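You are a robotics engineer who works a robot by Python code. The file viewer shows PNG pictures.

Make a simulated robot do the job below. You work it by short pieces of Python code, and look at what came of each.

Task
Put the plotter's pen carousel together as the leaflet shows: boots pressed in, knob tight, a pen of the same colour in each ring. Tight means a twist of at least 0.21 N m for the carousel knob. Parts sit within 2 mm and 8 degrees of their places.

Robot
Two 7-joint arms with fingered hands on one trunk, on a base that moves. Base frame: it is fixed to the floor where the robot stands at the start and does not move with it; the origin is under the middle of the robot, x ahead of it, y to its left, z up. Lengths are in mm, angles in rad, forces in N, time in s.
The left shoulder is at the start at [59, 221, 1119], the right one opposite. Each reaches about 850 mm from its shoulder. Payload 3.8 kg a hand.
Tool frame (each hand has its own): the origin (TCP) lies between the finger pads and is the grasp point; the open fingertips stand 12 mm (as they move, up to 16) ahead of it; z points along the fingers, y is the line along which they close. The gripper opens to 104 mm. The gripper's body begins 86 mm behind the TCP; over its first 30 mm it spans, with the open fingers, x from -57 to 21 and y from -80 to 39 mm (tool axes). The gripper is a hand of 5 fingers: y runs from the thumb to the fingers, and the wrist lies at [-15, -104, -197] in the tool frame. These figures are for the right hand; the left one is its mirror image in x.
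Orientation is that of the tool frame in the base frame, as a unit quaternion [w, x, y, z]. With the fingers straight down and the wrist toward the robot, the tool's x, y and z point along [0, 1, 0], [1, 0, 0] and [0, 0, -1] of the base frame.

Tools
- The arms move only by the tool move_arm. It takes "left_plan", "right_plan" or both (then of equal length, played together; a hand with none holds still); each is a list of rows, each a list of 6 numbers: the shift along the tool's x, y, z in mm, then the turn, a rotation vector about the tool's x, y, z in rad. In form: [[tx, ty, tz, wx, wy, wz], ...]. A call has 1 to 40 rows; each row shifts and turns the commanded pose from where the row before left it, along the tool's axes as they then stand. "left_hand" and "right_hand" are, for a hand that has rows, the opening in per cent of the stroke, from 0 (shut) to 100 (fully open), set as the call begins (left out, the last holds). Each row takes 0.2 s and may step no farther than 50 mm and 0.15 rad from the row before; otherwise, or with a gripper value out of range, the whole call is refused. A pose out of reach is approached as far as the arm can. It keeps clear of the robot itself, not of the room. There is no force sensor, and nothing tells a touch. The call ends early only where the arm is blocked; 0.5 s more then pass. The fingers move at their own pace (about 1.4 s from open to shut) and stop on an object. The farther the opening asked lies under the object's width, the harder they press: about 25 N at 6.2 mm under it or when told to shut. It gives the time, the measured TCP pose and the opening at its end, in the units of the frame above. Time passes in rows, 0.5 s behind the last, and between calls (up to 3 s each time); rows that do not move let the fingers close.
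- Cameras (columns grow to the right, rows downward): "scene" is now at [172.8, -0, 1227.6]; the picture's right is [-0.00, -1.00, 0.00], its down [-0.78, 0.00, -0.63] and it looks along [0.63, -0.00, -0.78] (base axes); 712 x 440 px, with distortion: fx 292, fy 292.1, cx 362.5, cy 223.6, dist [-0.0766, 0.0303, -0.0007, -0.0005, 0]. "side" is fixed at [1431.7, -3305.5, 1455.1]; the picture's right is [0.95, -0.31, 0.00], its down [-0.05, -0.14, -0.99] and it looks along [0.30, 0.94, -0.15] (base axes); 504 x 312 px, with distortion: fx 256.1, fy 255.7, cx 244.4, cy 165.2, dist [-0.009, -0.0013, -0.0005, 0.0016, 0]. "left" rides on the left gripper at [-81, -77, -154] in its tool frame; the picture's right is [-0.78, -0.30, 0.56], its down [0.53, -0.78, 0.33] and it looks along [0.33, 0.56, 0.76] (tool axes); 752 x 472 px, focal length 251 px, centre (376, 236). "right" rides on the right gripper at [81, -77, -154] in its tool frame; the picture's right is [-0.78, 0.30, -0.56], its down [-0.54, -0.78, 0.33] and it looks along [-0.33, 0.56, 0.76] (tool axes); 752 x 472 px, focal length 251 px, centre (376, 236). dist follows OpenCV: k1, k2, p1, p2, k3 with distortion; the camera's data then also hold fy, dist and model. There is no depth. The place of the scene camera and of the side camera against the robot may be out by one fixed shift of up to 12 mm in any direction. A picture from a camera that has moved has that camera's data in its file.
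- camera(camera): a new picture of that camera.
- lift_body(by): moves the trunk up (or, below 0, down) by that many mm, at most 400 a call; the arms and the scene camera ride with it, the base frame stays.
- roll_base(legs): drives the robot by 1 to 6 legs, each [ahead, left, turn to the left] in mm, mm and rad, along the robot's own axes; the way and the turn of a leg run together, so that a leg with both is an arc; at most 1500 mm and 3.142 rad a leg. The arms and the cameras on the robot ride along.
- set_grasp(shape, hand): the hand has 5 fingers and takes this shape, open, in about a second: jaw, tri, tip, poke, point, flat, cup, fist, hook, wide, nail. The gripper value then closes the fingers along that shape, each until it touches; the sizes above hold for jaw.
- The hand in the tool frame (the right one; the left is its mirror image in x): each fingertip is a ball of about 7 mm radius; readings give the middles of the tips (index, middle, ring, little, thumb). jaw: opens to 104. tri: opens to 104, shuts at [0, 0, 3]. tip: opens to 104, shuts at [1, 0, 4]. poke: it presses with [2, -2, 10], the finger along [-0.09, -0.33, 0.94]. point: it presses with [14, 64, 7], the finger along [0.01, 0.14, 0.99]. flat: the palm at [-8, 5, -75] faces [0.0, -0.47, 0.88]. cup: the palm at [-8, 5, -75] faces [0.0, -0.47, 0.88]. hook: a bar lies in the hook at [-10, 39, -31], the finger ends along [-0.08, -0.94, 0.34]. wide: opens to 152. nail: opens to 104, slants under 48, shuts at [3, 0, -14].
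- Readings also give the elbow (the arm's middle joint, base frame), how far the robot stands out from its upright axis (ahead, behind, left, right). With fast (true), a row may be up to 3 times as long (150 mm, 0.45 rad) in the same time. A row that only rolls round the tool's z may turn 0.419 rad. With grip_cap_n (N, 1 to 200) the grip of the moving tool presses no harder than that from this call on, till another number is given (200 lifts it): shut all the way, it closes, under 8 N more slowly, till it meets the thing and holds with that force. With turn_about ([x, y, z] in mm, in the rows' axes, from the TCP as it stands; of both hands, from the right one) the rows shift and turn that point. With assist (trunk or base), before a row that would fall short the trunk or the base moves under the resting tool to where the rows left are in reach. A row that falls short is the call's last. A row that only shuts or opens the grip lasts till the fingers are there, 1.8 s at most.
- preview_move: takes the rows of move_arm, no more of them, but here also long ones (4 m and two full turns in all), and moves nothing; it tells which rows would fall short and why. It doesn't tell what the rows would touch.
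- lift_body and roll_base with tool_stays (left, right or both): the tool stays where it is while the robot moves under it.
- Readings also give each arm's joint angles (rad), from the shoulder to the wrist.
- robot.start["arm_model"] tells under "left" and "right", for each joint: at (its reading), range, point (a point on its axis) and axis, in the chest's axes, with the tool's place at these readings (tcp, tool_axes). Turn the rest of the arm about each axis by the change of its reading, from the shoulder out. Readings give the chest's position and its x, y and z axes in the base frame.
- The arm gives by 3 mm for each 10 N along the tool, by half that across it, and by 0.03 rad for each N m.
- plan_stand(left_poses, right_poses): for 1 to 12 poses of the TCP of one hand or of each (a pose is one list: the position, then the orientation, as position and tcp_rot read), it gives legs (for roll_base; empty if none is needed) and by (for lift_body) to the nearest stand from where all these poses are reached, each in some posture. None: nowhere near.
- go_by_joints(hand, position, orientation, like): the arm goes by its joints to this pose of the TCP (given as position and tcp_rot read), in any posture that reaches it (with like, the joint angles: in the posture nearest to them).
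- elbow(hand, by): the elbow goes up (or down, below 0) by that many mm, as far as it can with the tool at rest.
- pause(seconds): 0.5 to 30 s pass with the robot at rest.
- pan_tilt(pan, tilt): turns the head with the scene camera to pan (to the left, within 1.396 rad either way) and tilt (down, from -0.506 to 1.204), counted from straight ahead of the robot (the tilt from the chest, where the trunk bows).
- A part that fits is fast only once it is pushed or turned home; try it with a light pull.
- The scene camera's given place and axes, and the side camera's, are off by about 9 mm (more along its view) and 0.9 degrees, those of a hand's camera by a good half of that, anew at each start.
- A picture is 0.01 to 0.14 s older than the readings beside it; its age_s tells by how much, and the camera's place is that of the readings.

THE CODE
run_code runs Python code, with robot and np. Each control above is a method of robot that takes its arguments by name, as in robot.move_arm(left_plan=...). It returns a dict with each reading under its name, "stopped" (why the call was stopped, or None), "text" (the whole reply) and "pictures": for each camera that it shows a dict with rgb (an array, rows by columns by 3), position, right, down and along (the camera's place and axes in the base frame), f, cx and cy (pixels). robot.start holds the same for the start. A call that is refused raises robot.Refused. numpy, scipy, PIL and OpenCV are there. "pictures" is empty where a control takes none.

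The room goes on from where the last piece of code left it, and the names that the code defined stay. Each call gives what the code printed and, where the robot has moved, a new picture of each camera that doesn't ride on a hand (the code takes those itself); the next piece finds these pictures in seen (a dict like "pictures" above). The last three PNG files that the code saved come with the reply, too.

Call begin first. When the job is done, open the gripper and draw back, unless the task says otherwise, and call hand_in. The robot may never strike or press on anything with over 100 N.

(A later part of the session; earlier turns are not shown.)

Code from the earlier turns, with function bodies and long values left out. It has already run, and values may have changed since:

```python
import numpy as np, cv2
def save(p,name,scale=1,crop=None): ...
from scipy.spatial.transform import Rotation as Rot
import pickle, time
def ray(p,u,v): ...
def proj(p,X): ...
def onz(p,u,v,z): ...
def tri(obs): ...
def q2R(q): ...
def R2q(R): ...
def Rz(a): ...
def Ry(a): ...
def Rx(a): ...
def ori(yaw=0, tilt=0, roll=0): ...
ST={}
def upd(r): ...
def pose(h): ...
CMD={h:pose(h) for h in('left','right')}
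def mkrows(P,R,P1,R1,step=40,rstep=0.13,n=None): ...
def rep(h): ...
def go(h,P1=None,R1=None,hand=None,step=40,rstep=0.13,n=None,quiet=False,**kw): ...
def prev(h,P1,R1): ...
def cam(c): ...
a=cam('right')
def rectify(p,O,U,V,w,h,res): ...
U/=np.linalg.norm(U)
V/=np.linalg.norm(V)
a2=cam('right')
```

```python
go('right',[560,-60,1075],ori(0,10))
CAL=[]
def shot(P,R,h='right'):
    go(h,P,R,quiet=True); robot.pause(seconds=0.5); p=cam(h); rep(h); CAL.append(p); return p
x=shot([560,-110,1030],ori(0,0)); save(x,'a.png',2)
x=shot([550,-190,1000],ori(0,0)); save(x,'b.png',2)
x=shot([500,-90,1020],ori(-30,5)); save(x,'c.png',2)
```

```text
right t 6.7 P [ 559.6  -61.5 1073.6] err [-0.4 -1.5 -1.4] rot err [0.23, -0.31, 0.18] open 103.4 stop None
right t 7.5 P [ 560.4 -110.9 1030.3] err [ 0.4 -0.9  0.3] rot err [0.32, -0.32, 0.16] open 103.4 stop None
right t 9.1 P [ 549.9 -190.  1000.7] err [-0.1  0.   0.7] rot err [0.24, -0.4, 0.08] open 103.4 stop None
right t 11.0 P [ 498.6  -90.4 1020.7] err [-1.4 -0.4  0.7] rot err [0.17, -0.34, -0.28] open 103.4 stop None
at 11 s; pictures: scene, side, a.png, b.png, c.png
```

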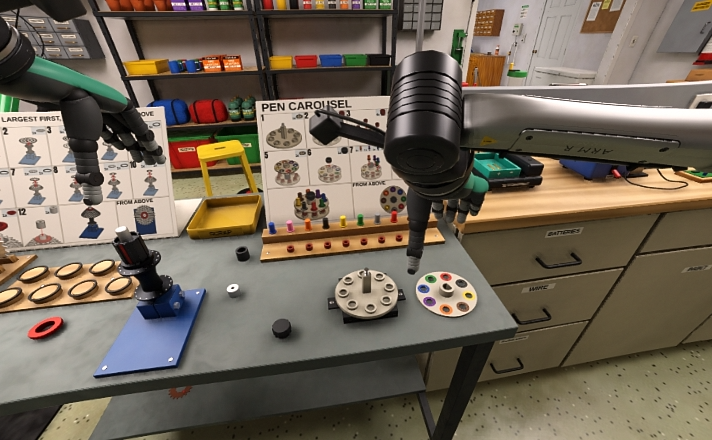

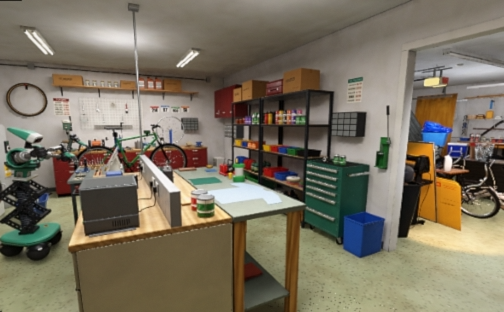

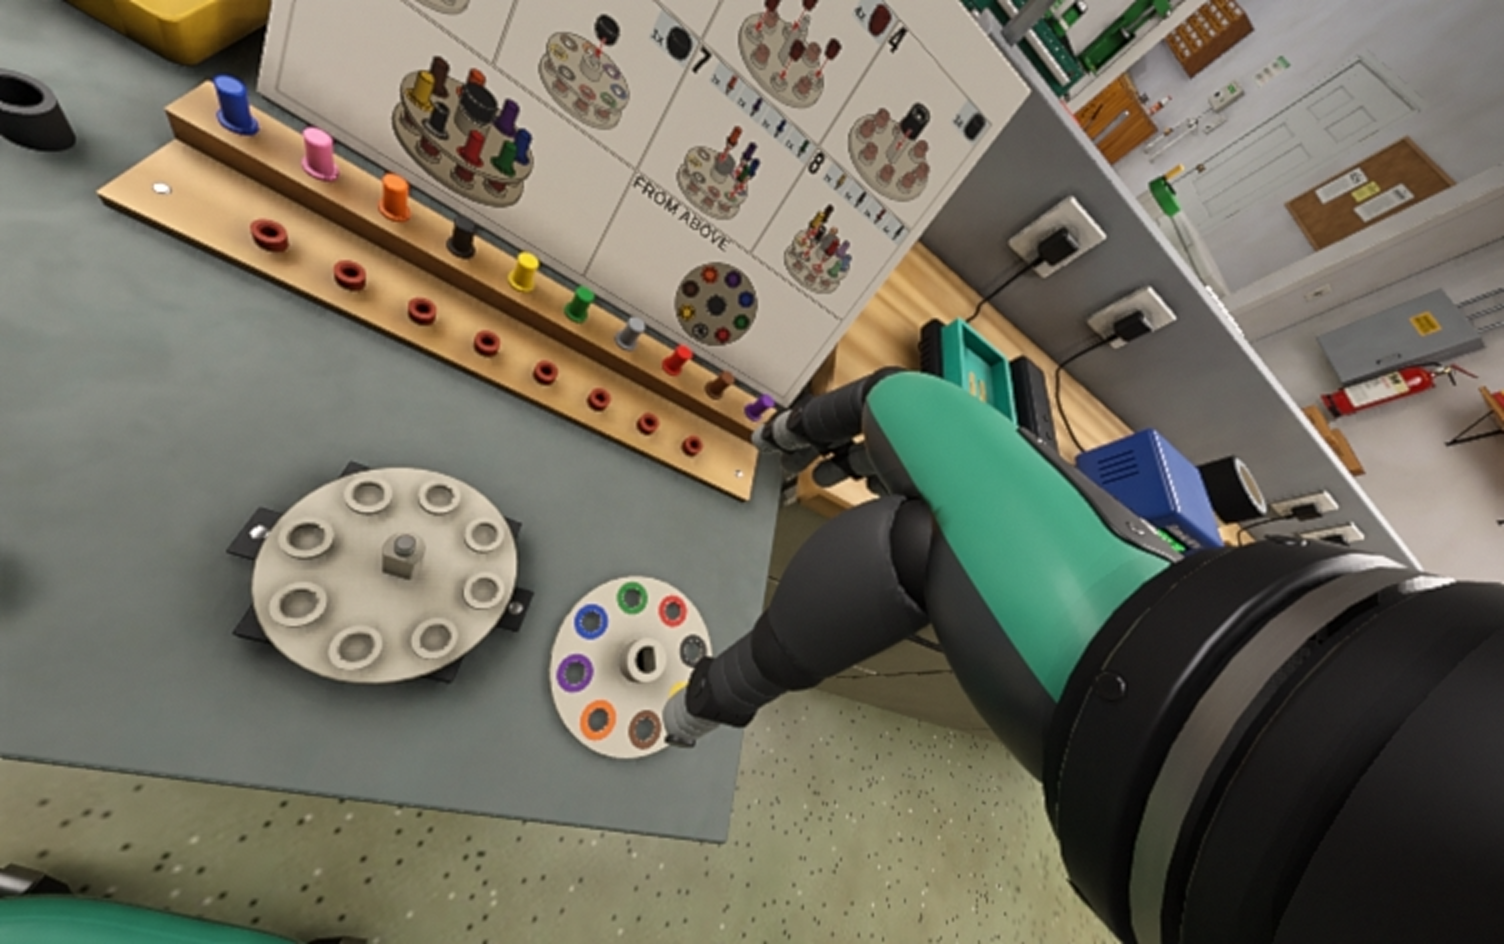

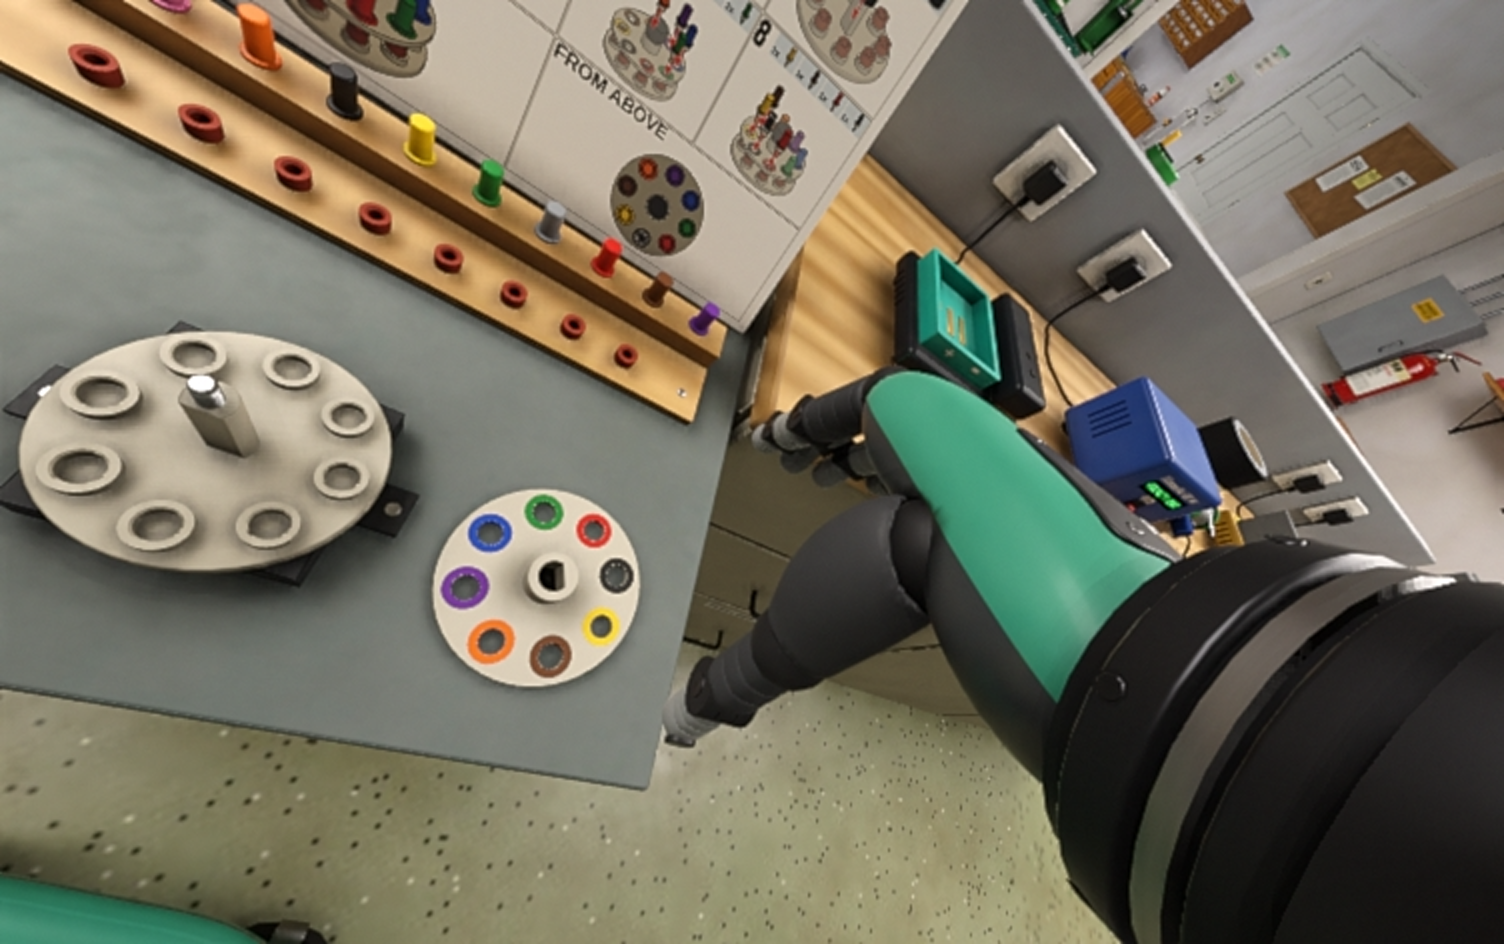

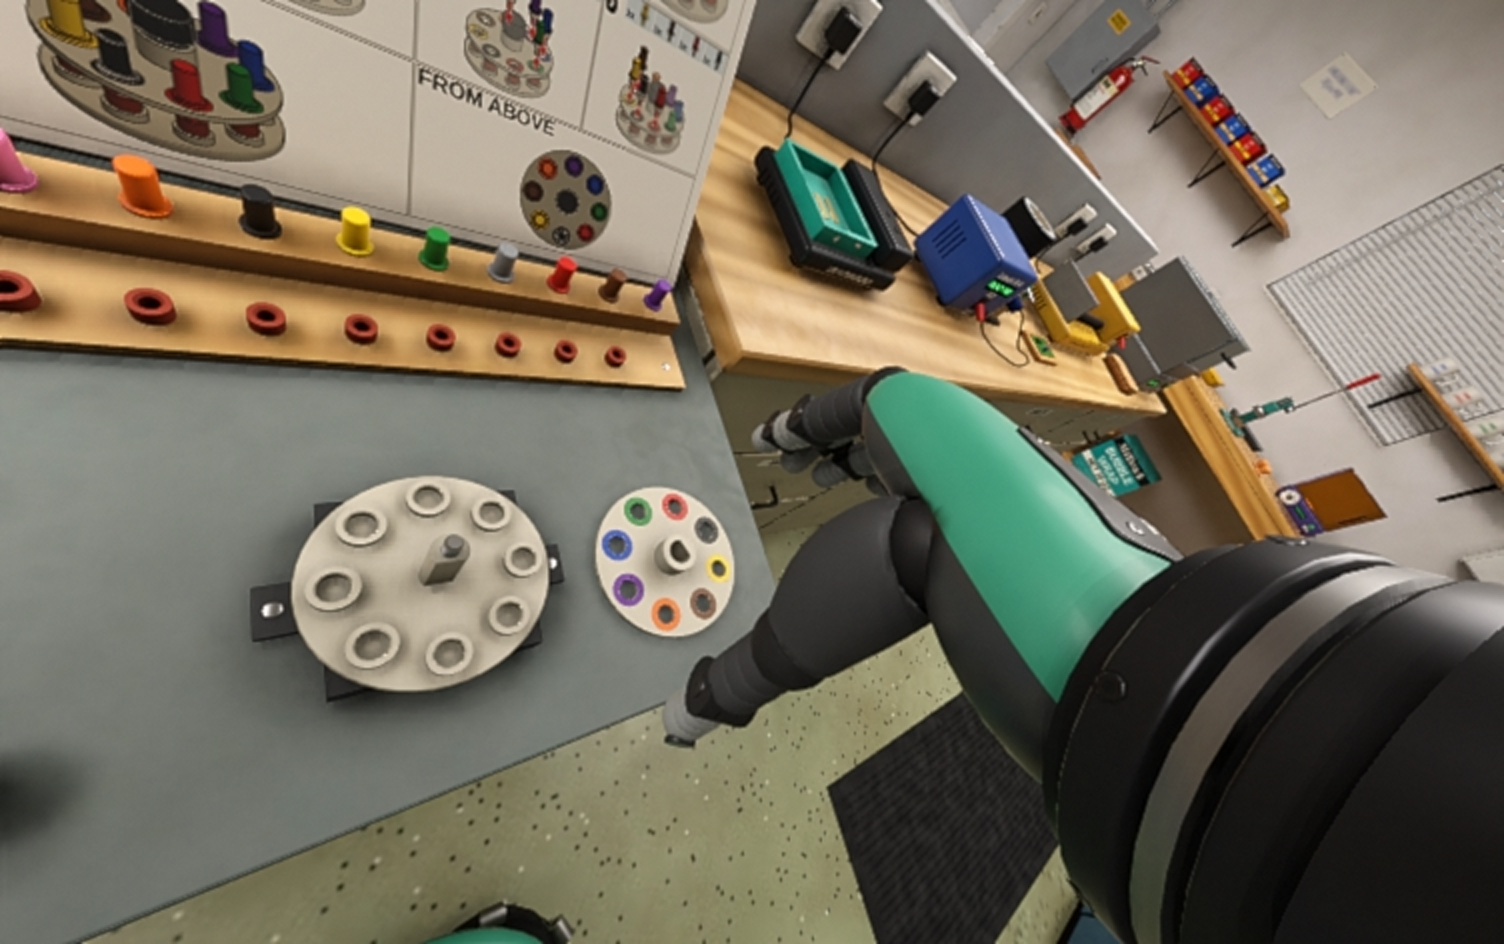

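```python
def canreach(h,P1,R1):
    P,R=CMD[h]
    rows=mkrows(P,R,np.array(P1,float),R1,48,0.145)
    r=robot.preview_move(**{h+'_plan':rows})
    ok=r['text'].startswith('every row is in reach')
    if not ok: print('NO',P1,r['text'][:300])
    return ok
L=[([520,-130,1040],(-15,20,0)),([540,-60,1040],(20,0,0)),([560,0,1040],(40,10,0)),([560,20,1030],(20,20,15)),
([560,40,1030],(0,5,0)),([600,20,1020],(0,0,-15)),([620,-60,1020],(15,15,-20)),([600,-160,1020],(0,15,-15)),([600,-120,1030],(25,0,-10)),
([540,-60,1040],(5,20,20)),([500,-40,1030],(-20,10,15)),([480,-120,1030],(-45,15,0)),([500,0,1020],(-10,10,0)),([520,60,1020],(10,10,0))]
for P,o in L:
    if canreach('right',P,ori(*o)):
        shot(P,ori(*o)); print(ST['right_joint angles'])
print(len(CAL))
m=np.vstack([np.hstack([cv2.resize(CAL[min(i*4+j,len(CAL)-1)]['rgb'],None,fx=.5,fy=.5,interpolation=cv2.INTER_AREA) for j in range(4)]) for i in range(5)])
save(m,'a.png')
```

```text
right t 12.4 P [ 520.4 -130.6 1040. ] err [ 0.4 -0.6  0. ] rot err [-0.05, -0.21, 0.14] open 103.4 stop None
[2.047, 0.841, -1.639, 2.234, -2.313, 1.637, -1.532]
right t 14.6 P [ 541.4  -61.1 1041.4] err [ 1.4 -1.1  1.4] rot err [0.25, -0.04, -0.05] open 103.4 stop None
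[1.988, 0.731, -1.524, 1.859, -1.799, 1.267, -2.304]
right t 16.1 P [ 559.7    0.2 1040.2] err [-0.3  0.2  0.2] rot err [-0.26, -0.29, 0.08] open 103.4 stop None
[1.89, 0.677, -1.48, 1.798, -1.801, 0.988, -2.616]
right t 17.8 P [ 560.    19.8 1030. ] err [ 0.  -0.2  0. ] rot err [0.16, -0.24, -0.3] open 103.4 stop None
[1.768, 0.735, -1.464, 1.967, -2.227, 0.895, -1.977]
right t 19.7 P [ 560.9   38.9 1030.5] err [ 0.9 -1.1  0.5] rot err [0.09, -0.11, -0.16] open 103.4 stop None
[1.969, 0.332, -1.543, 1.665, -2.063, 1.482, -1.787]
right t 21.3 P [ 600.    18.2 1020.3] err [ 0.  -1.8  0.3] rot err [0.14, -0.25, -0.05] open 103.4 stop None
[1.998, 0.152, -1.627, 1.33, -2.012, 1.566, -2.063]
right t 23.0 P [ 621.2  -63.6 1020.7] err [ 1.2 -3.6  0.7] rot err [-0.15, -0.2, -0.12] open 103.4 stop None
[2.018, 0.538, -1.723, 1.766, -2.304, 1.302, -2.107]
right t 24.7 P [ 601.3 -161.2 1019.2] err [ 1.3 -1.2 -0.8] rot err [-0.11, -0.22, 0.19] open 103.4 stop None
[2.028, 0.787, -1.719, 1.918, -2.3, 1.4, -1.99]
right t 26.7 P [ 601.  -121.9 1031.1] err [ 1.  -1.9  1.1] rot err [0.15, -0.17, -0.06] open 103.4 stop None
[2.011, 0.745, -1.606, 1.693, -1.824, 1.203, -2.618]
right t 28.8 P [ 540.5  -61.9 1040.1] err [ 0.5 -1.9  0.1] rot err [-0.09, -0.18, -0.42] open 103.4 stop None
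[1.892, 0.997, -1.546, 2.192, -2.278, 0.969, -1.709]
right t 30.4 P [ 499.7  -41.7 1029.3] err [-0.3 -1.7 -0.7] rot err [-0.08, -0.33, -0.41] open 103.4 stop None
[1.963, 0.677, -1.529, 2.175, -2.194, 1.614, -1.255]
right t 32.4 P [ 480.5 -122.2 1029.8] err [ 0.5 -2.2 -0.2] rot err [-0.01, -0.4, -0.11] open 103.4 stop None
[2.253, 0.534, -1.812, 2.079, -1.909, 1.957, -0.981]
right t 34.4 P [ 500.8   -1.5 1019.4] err [ 0.8 -1.5 -0.6] rot err [0.04, -0.27, -0.01] open 103.4 stop None
[2.281, 0.412, -1.826, 1.998, -1.957, 1.484, -1.358]
right t 35.9 P [ 521.7   57.9 1020.1] err [ 1.7 -2.1  0.1] rot err [0.11, 0.08, -0.22] open 103.4 stop None
[2.222, 0.36, -1.808, 1.876, -1.991, 1.216, -1.653]
17
at 36 s; pictures: scene, side, a.png
```

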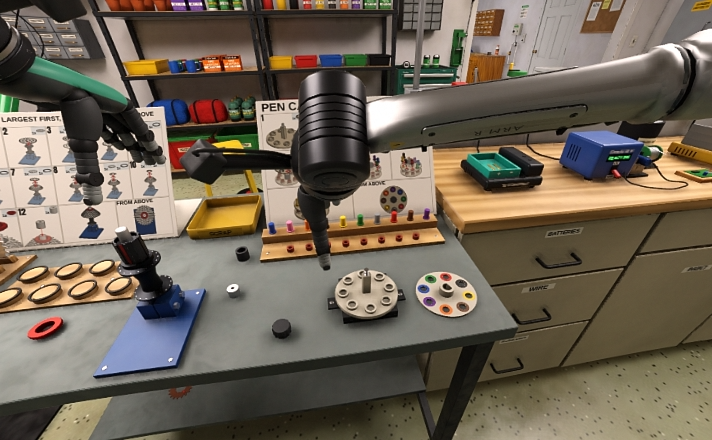

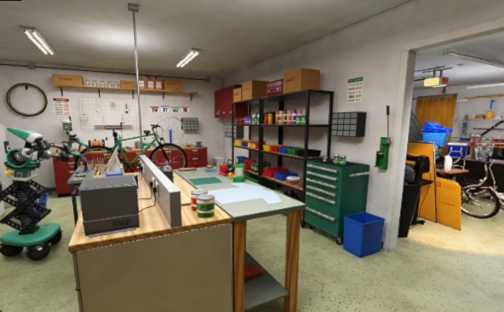

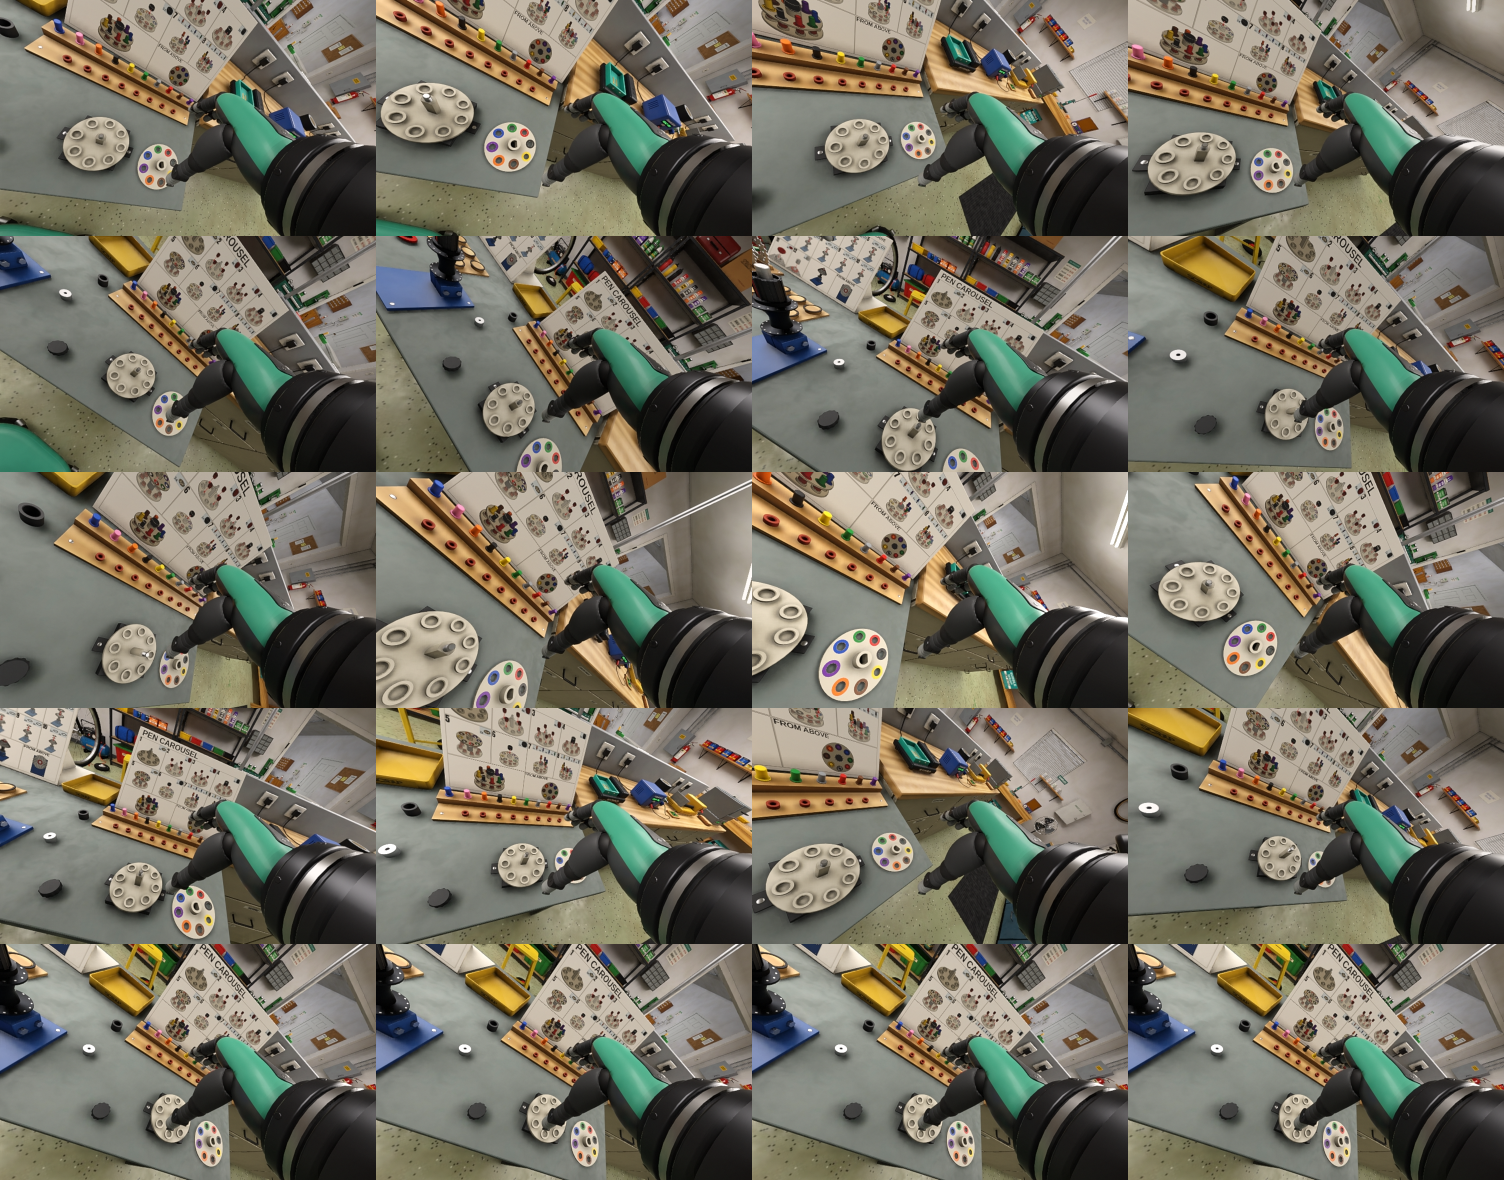

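```python
from scipy.optimize import least_squares
from scipy.sparse import lil_matrix
def camR(p):
    M=np.stack([p['right'],p['down'],p['along']],1); u,s,vt=np.linalg.svd(M); return u@vt
def mount(views,h):
    ts=[];Rs=[]
    for p in views:
        P=np.array(p['state'][h+'_position']);R=q2R(p['state'][h+'_tcp_rot'])
        ts.append(R.T@(p['position']-P));Rs.append(R.T@camR(p))
    ts=np.array(ts);Rm=Rot.from_matrix(Rs).mean()
    print(np.round(ts.mean(0),2).tolist(),np.round(ts.std(0),2).tolist(),np.degrees((Rm.inv()*Rot.from_matrix(Rs)).as_rotvec()).std(0).round(3).tolist())
    return ts.mean(0),Rm.as_matrix()
MT={}
MT['right']=mount(CAL,'right')
# hand mask
mask=np.full((472,752),255,np.uint8)
poly=np.array([[655,740],[660,690],[740,620],[790,520],[780,490],[740,440],[800,385],[880,355],[960,375],[1050,430],[1200,530],[1290,520],[1504,570],[1504,944],[1120,944],[1040,790],[920,640],[760,730],[690,760]])/2
cv2.fillPoly(mask,[poly.astype(np.int32)],0)
mask=cv2.erode(mask,np.ones((9,9),np.uint8))
sift=cv2.SIFT_create(nfeatures=4000,contrastThreshold=0.02)
def feats(p,mask):
    g=cv2.cvtColor(p['rgb'],cv2.COLOR_RGB2GRAY); g=cv2.resize(g,None,fx=2,fy=2,interpolation=cv2.INTER_CUBIC)
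    k,d=sift.detectAndCompute(g,cv2.resize(mask,None,fx=2,fy=2,interpolation=cv2.INTER_NEAREST))
    xy=(np.array([x.pt for x in k])-0.25+0.5)/2-0.5
    sz=np.array([x.size for x in k])/2
    keep=sz<10
    d=np.sqrt(d/d.sum(1,keepdims=True))
    return xy[keep],d[keep].astype(np.float32)
def tracks_of(views,mask):
    F=[feats(p,mask) for p in views]
    par={}
    def find(a):
        while par.setdefault(a,a)!=a: par[a]=par[par[a]]; a=par[a]
        return a
    bf=cv2.BFMatcher()
    for i in range(len(views)):
        for j in range(i+1,len(views)):
            ms=[m for m,n in bf.knnMatch(F[i][1],F[j][1],k=2) if m.distance<0.72*n.distance]
            if len(ms)<15: continue
            A=F[i][0][[m.queryIdx for m in ms]];B=F[j][0][[m.trainIdx for m in ms]]
            da=np.c_[(A-[376,236])/251.2,np.ones(len(A))]@camR(views[i]).T; db=np.c_[(B-[376,236])/251.2,np.ones(len(A))]@camR(views[j]).T
            da/=np.linalg.norm(da,axis=1)[:,None];db/=np.linalg.norm(db,axis=1)[:,None]
            t=views[j]['position']-views[i]['position'];n=np.cross(t,da);n/=np.linalg.norm(n,axis=1)[:,None]
            ok=np.abs((n*db).sum(1))<0.035
            if ok.sum()<12: continue
            E,inl=cv2.findEssentialMat(A[ok],B[ok],focal=251.2,pp=(376,236),method=cv2.RANSAC,threshold=0.8)
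            for m,g in zip(np.array(ms)[ok],inl[:,0]):
                if g: par[find((i,m.queryIdx))]=find((j,m.trainIdx))
    T={}
    for a in list(par): T.setdefault(find(a),[]).append(a)
    out=[]
    for t in T.values():
        if len(t)>=3 and len({a[0] for a in t})==len(t): out.append([(i,*F[i][0][k]) for i,k in t])
    return out
t0=time.time()
TR=tracks_of(CAL,mask);print(len(TR),sum(map(len,TR)),time.time()-t0)
```

```text
[81.13, -77.36, -154.35] [1.04, 0.8, 0.82] [0.123, 0.105, 0.174]
2781 13539 90.55178046226501
at 36 s; pictures: none, as the robot has not moved
```

```python
def ba(views,TR,iters=25,f0=251.2,fixf=False,verbose=True):
    n=len(views)
    C=np.array([p['position'] for p in views],float);Rc=np.array([camR(p) for p in views])
    C0=C.copy();Rc0=Rc.copy()
    X=[];obs=[]
    for t in TR:
        x,res=tri([(views[i],u,v) for i,u,v in t])
        dep=[(x-C[i])@Rc[i][:,2] for i,_,_ in t]
        if min(dep)<80 or np.abs(res).max()>12 or max(dep)>6000: continue
        for i,u,v in t: obs.append((i,len(X),u,v))
        X.append(x)
    X=np.array(X);obs=np.array(obs);ci=obs[:,0].astype(int);pi=obs[:,1].astype(int);uv=obs[:,2:]
    intr=np.array([f0,376.,236.,0.])
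    import scipy.sparse as sp, scipy.sparse.linalg as spl
    for it in range(iters):
        c=np.einsum('nji,nj->ni',Rc[ci],X[pi]-C[ci]);xy=c[:,:2]/c[:,2:]
        r2=(xy**2).sum(1,keepdims=True)
        r=xy*intr[0]*(1+intr[3]*r2)+intr[1:3]-uv
        e=np.linalg.norm(r,axis=1);s=max(0.4,4*0.7**it);w=np.sqrt(1/(1+(e/s)**2))/0.3
        w[c[:,2]<30]=0
        Jc=np.zeros((len(c),2,3));Jc[:,0,0]=Jc[:,1,1]=intr[0]/c[:,2];Jc[:,:,2]=-intr[0]*xy/c[:,2:]
        JX=np.einsum('nij,nkj->nik',Jc,Rc[ci])
        S=np.zeros((len(c),3,3));S[:,0,1]=-c[:,2];S[:,0,2]=c[:,1];S[:,1,0]=c[:,2];S[:,1,2]=-c[:,0];S[:,2,0]=-c[:,1];S[:,2,1]=c[:,0]
        JR=Jc@S
        Ji=np.zeros((len(c),2,4));Ji[:,:,0]=xy;Ji[:,0,1]=1;Ji[:,1,2]=1;Ji[:,:,3]=xy*r2*intr[0]
        vals=np.concatenate([-JX,JR,Ji,JX],2)*w[:,None,None]
        cols=np.concatenate([ci[:,None]*6+np.arange(6),np.tile(6*n+np.arange(4),(len(c),1)),6*n+4+pi[:,None]*3+np.arange(3)],1)
        J=sp.csr_matrix((vals.ravel(),(np.repeat(np.arange(2*len(c)),13),np.repeat(cols,2,0).ravel())),shape=(2*len(c),6*n+4+3*len(X)))
        H=(J.T@J).tocsr();g=J.T@(r*w[:,None]).ravel()
        m=6*n+4
        A=H[:m,:m].toarray();B=H[:m,m:].toarray();D=H[m:,m:]
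        Dd=np.zeros((len(X),3,3))
        for a_ in range(3):
            for b_ in range(3): Dd[:,a_,b_]=np.asarray(D[np.arange(len(X))*3+a_,np.arange(len(X))*3+b_]).ravel()
        Dd+=np.eye(3)*1e-6+Dd*np.eye(3)*1e-5
        Di=np.linalg.inv(Dd)
        gc=g[:m].copy()
        for i in range(n):
            A[6*i:6*i+3,6*i:6*i+3]+=np.eye(3)/25;gc[6*i:6*i+3]+=(C[i]-C0[i])/25
            A[6*i+3:6*i+6,6*i+3:6*i+6]+=np.eye(3)/0.01**2;gc[6*i+3:6*i+6]+=Rot.from_matrix(Rc0[i].T@Rc[i]).as_rotvec()/0.01**2
        if fixf: A[6*n:,6*n:]+=np.eye(4)*1e14
        BD=np.einsum('mpi,pij->mpj',B.reshape(m,-1,3),Di).reshape(m,-1)
        dc=-np.linalg.solve(A-BD@B.T,gc-BD@g[m:])
        dX=-np.einsum('pij,pj->pi',Di,(g[m:]+B.T@dc).reshape(-1,3))
        X+=dX;d=dc[:6*n].reshape(n,6);C+=d[:,:3];Rc=Rc@Rot.from_rotvec(d[:,3:]).as_matrix();intr+=dc[6*n:]
    if verbose: print('med err',np.median(e),'n',len(e),'intr',intr.round(4).tolist())
    return C,Rc,X,intr,(ci,pi,uv,e)
C,Rc,X,intr,ob=ba(CAL,TR)
def handeye(C,Rc,Ps,Rs,sr=0.002,st=0.6,scale=True):
    def res(x):
        G=Rot.from_rotvec(x[:3]).as_matrix();c0=C.mean(0)
        Cw=(C-c0)@G.T*(1+x[12]*scale)+c0+x[3:6];Rw=G@Rc
        Rm=Rot.from_rotvec(x[6:9]).as_matrix();Rt=Rw@Rm.T;Pt=Cw-Rt@x[9:12]
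        return np.c_[(Pt-Ps)/st,Rot.from_matrix(Rt@Rs.transpose(0,2,1)).as_rotvec()/sr].ravel()
    x0=np.r_[np.zeros(6),Rot.from_matrix(Rs[0].T@Rc[0]).as_rotvec(),Rs[0].T@(C[0]-Ps[0]),0]
    s=least_squares(res,x0,x_scale=[.01]*3+[1]*3+[.01]*3+[1]*3+[.01]);r=s.fun.reshape(-1,6)
    cov=np.linalg.pinv(s.jac.T@s.jac)
    print('t',s.x[9:12].round(2).tolist(),'+-',np.sqrt(np.diag(cov))[9:12].round(2).tolist(),'scale',round(s.x[12],4),'res mm',(r[:,:3].std(0)*st).round(2).tolist(),'deg',np.degrees(r[:,3:].std(0)*sr).round(3).tolist())
    return s.x,r
Ps=np.array([p['state']['right_position'] for p in CAL]);Rs=np.array([q2R(p['state']['right_tcp_rot']) for p in CAL])
x1,r1=handeye(C,Rc,Ps,Rs)
Rs2=np.array([camR(p)@MT['right'][1].T for p in CAL]);Ps2=np.array([p['position'] for p in CAL])-Rs2@MT['right'][0]
x2,r2=handeye(C,Rc,Ps2,Rs2)
print(np.degrees(Rot.from_matrix(MT['right'][1].T@Rot.from_rotvec(x1[6:9]).as_matrix()).as_rotvec()).round(2).tolist())
print(np.c_[r1[:,:3],r2[:,:3]]*0.6)
```

```text
med err 0.15012445847483397 n 13026 intr [251.208, 375.4908, 235.4507, 0.0001]
t [80.39, -84.14, -160.06] +- [0.42, 0.46, 0.72] scale 0.0206 res mm [0.59, 0.59, 0.41] deg [0.115, 0.111, 0.156]
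t [80.01, -84.64, -159.16] +- [0.42, 0.46, 0.72] scale 0.0212 res mm [0.5, 0.54, 0.5] deg [0.031, 0.05, 0.047]
[0.64, 0.65, 0.41]
[[ 0.1 -1.  -0.   1.2  0.2 -0.2]
 [-0.3 -0.3 -0.1  0.2 -0.2  0.1]
 [ 0.9  0.5 -0.4 -0.6 -0.3  0.6]
 [-0.2  0.   0.2 -0.1  0.2 -1.4]
 [-1.1  0.5 -0.8 -0.6 -0.3  0.4]
 [ 0.8 -1.1 -0.2  0.1 -0.3 -0.1]
 [ 0.7  0.2  0.2  0.1  1.   0.8]
 [-0.4 -0.4 -0.2  0.5  0.9  0.7]
 [ 0.4 -0.   0.4  0.4 -0.2 -0. ]
 [-0.8  0.7  0.   0.6 -0.3 -0.2]
 [-0.2 -0.8  0.9 -0.7 -0.3  0.1]
 [ 0.1  0.6 -0.7 -0.4  0.9  0.2]
 [ 0.   0.4 -0.2 -0.8 -0.1  0.3]
 [ 1.  -0.2  0.6 -0.2 -0.1 -0.4]
 [-0.4  0.3  0.1 -0.1  0.3 -0.2]
 [-0.  -0.4  0.2  0.4 -0.2 -0.1]
 [-0.6  1.   0.1 -0.1 -1.2 -0.5]]
at 36 s; pictures: none, as the robot has not moved
```

```python
xs,_=handeye(C,Rc,(Ps+Ps2)/2,Rs2,sr=0.0008,st=0.38)
G=Rot.from_rotvec(xs[:3]).as_matrix();c0=C.mean(0)
Tw=lambda Y:(Y-c0)@G.T*(1+xs[12])+c0+xs[3:6]
Cw=Tw(C);Rw=G@Rc;Xw=Tw(X)
HE={'right':(xs[9:12].copy(),Rot.from_rotvec(xs[6:9]).as_matrix())}
def mkcam(p,Cc,Rcc):
    q=dict(p);q.update(position=np.array(Cc),right=Rcc[:,0],down=Rcc[:,1],along=Rcc[:,2],cx=375.5,cy=235.5,f=251.2)
    h=p['cam']
    if h in HE:
        Rt=Rcc@HE[h][1].T;q['Rt']=Rt;q['Pt']=Cc-Rt@HE[h][0]
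    return q
V=[mkcam(p,Cw[i],Rw[i]) for i,p in enumerate(CAL)]
FE=[feats(p,mask) for p in CAL]
ci,pi,uv,e=ob
from scipy.spatial import cKDTree
MAPX=[];MAPD=[]
trees=[cKDTree(f[0]) for f in FE]
cnt=np.bincount(pi,weights=e<0.5)
for i,j,u,ee in zip(ci,pi,uv,e):
    if ee<0.5 and cnt[j]>=3:
        for k in trees[i].query_ball_point(u,1e-3):
            MAPX.append(Xw[j]);MAPD.append(FE[i][1][k])
MAPX=np.array(MAPX);MAPD=np.array(MAPD);print(MAPX.shape)
def nominal(p):
    h=p['cam'];Rt=camR(p)@MT[h][1].T;Pt=(p['position']-Rt@MT[h][0]+np.array(p['state'][h+'_position']))/2
    return mkcam(p,Pt+Rt@HE[h][0],Rt@HE[h][1])
def movable(X):
    return (X[:,0]>420)&(X[:,0]<715)&(X[:,1]>-260)&(X[:,1]<260)&(X[:,2]>850)&(X[:,2]<1000)
def loc(p,verbose=True,rad=5,sp=0.5,sr=0.001):
    q=nominal(p);h=p['cam']
    xy,d=feats(p,mask if h=='right' else np.ascontiguousarray(mask[:,::-1]))
    C0=q['position'];R0_=camR(q)
    ok=((MAPX-C0)@R0_[:,2]>50)&~movable(MAPX);idx=np.where(ok)[0];u=proj(q,MAPX[idx])
    tr=cKDTree(u);A=[];B=[]
    for k,l in enumerate(tr.query_ball_point(xy,rad)):
        if l:
            dd=np.linalg.norm(MAPD[idx[l]]-d[k],axis=1);b=dd.argmin()
            if dd[b]<0.38: A.append(MAPX[idx[l[b]]]);B.append(xy[k])
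    A=np.array(A);B=np.array(B)
    if len(A)<10:
        print('loc: few matches',len(A));return q
    x=np.zeros(6)
    def rp(x):
        c=(A-C0-x[:3])@(R0_@Rot.from_rotvec(x[3:]).as_matrix());return c[:,:2]/c[:,2:]*251.2+[375.5,235.5]-B
    for s in (3,1.5,0.7,0.4,0.4):
        w=1/np.sqrt(1+(np.linalg.norm(rp(x),axis=1)/s)**2)/0.35
        sol=least_squares(lambda x:np.r_[(rp(x)*w[:,None]).ravel(),x[:3]/sp,x[3:]/sr],x,x_scale=[1,1,1,.005,.005,.005]);x=sol.x
    o=mkcam(p,C0+x[:3],R0_@Rot.from_rotvec(x[3:]).as_matrix())
    if verbose: print('loc n',len(A),'med',np.median(np.linalg.norm(rp(x),axis=1)).round(2),'Pt',o['Pt'].round(2).tolist(),'vs read',(o['Pt']-q['Pt']).round(2).tolist())
    return o
t0=time.time();loc(CAL[1]);print(V[1]['Pt'],time.time()-t0)
def top(p,cx,cy,z,half,res):
    # top-down picture: up = +x, right = -y
    return rectify(p,[cx+half,cy+half,z],[0,-1,0],[-1,0,0],2*half,2*half,res)
for k,o in {'screwL':[(0,161,188),(4,None,None)],}.items(): pass
def T2(l): 
    x,r=tri([(V[i],u/2-0.25,v/2-0.25) for i,u,v in l]);return x,np.abs(r).max()
print('corner',T2([(0,727,840),(1,648,788)]))
print('screwR',T2([(0,739,473),(1,682,392),(2,667,367)]))
print('boot7',T2([(0,692,444),(1,626,355),(2,616,355)]))
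print('boot2',T2([(0,422,308),(1,293,171),(2,266,315)]))
print('pen green',T2([(0,584,293),(1,490,167),(2,438,234)]))
print('post top',T2([(0,405,543),(1,202,383),(2,453,543)]))
print('seat',T2([(0,356,648),(1,156,525),(2,373,646)]))
print('disc blue',T2([(0,591,621),(1,490,532),(2,617,544)]))
print('disc hub',T2([(0,647,659),(1,552,576),(2,678,553)]))
```

```text
t [80.17, -84.21, -159.74] +- [0.26, 0.28, 0.45] scale 0.0209 res mm [0.38, 0.37, 0.27] deg [0.031, 0.048, 0.045]
(15411, 3)
loc n 764 med 0.11 Pt [549.69, -190.36, 1000.42] vs read [-0.05, -0.23, -0.08]
[ 549.7 -190.3 1000.5] 0.9835023880004883
corner (array([ 472.4, -251.9,  858.3]), np.float64(0.3))
screwR (array([ 707.1, -163.2,  873. ]), np.float64(0.4))
boot7 (array([ 702.2, -115.9,  877.3]), np.float64(0.3))
boot2 (array([673. ,  76.2, 877.5]), np.float64(0.5))
pen green (array([730.7,   6.8, 912.7]), np.float64(0.3))
post top (array([533.2,  -4.4, 933.4]), np.float64(0.8))
seat (array([501.1,   5.8, 836.8]), np.float64(12.6))
disc blue (array([ 554.4, -108.6,  865.5]), np.float64(0.1))
disc hub (array([ 545.2, -147.7,  876.7]), np.float64(0.7))
at 36 s; pictures: none, as the robot has not moved
```

```python
print('seat',T2([(0,356,648),(1,156,525),(2,449,654)]))
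print('seat',T2([(0,298,605),(1,79,469),(2,373,646)]))
save(np.vstack([np.hstack([top(V[i],533,-4,893,75,0.2) for i in r]) for r in([0,1],[11,14])]),'a.png')
save(np.vstack([np.hstack([top(V[i],545,-147,876.7,60,0.16) for i in r]) for r in([1,10],[11,9])]),'b.png')
```

```text
seat (array([493.3, -10.8, 887.2]), np.float64(0.3))
seat (array([500.3,  18.7, 887.2]), np.float64(0.0))
at 36 s; pictures: a.png, b.png
```

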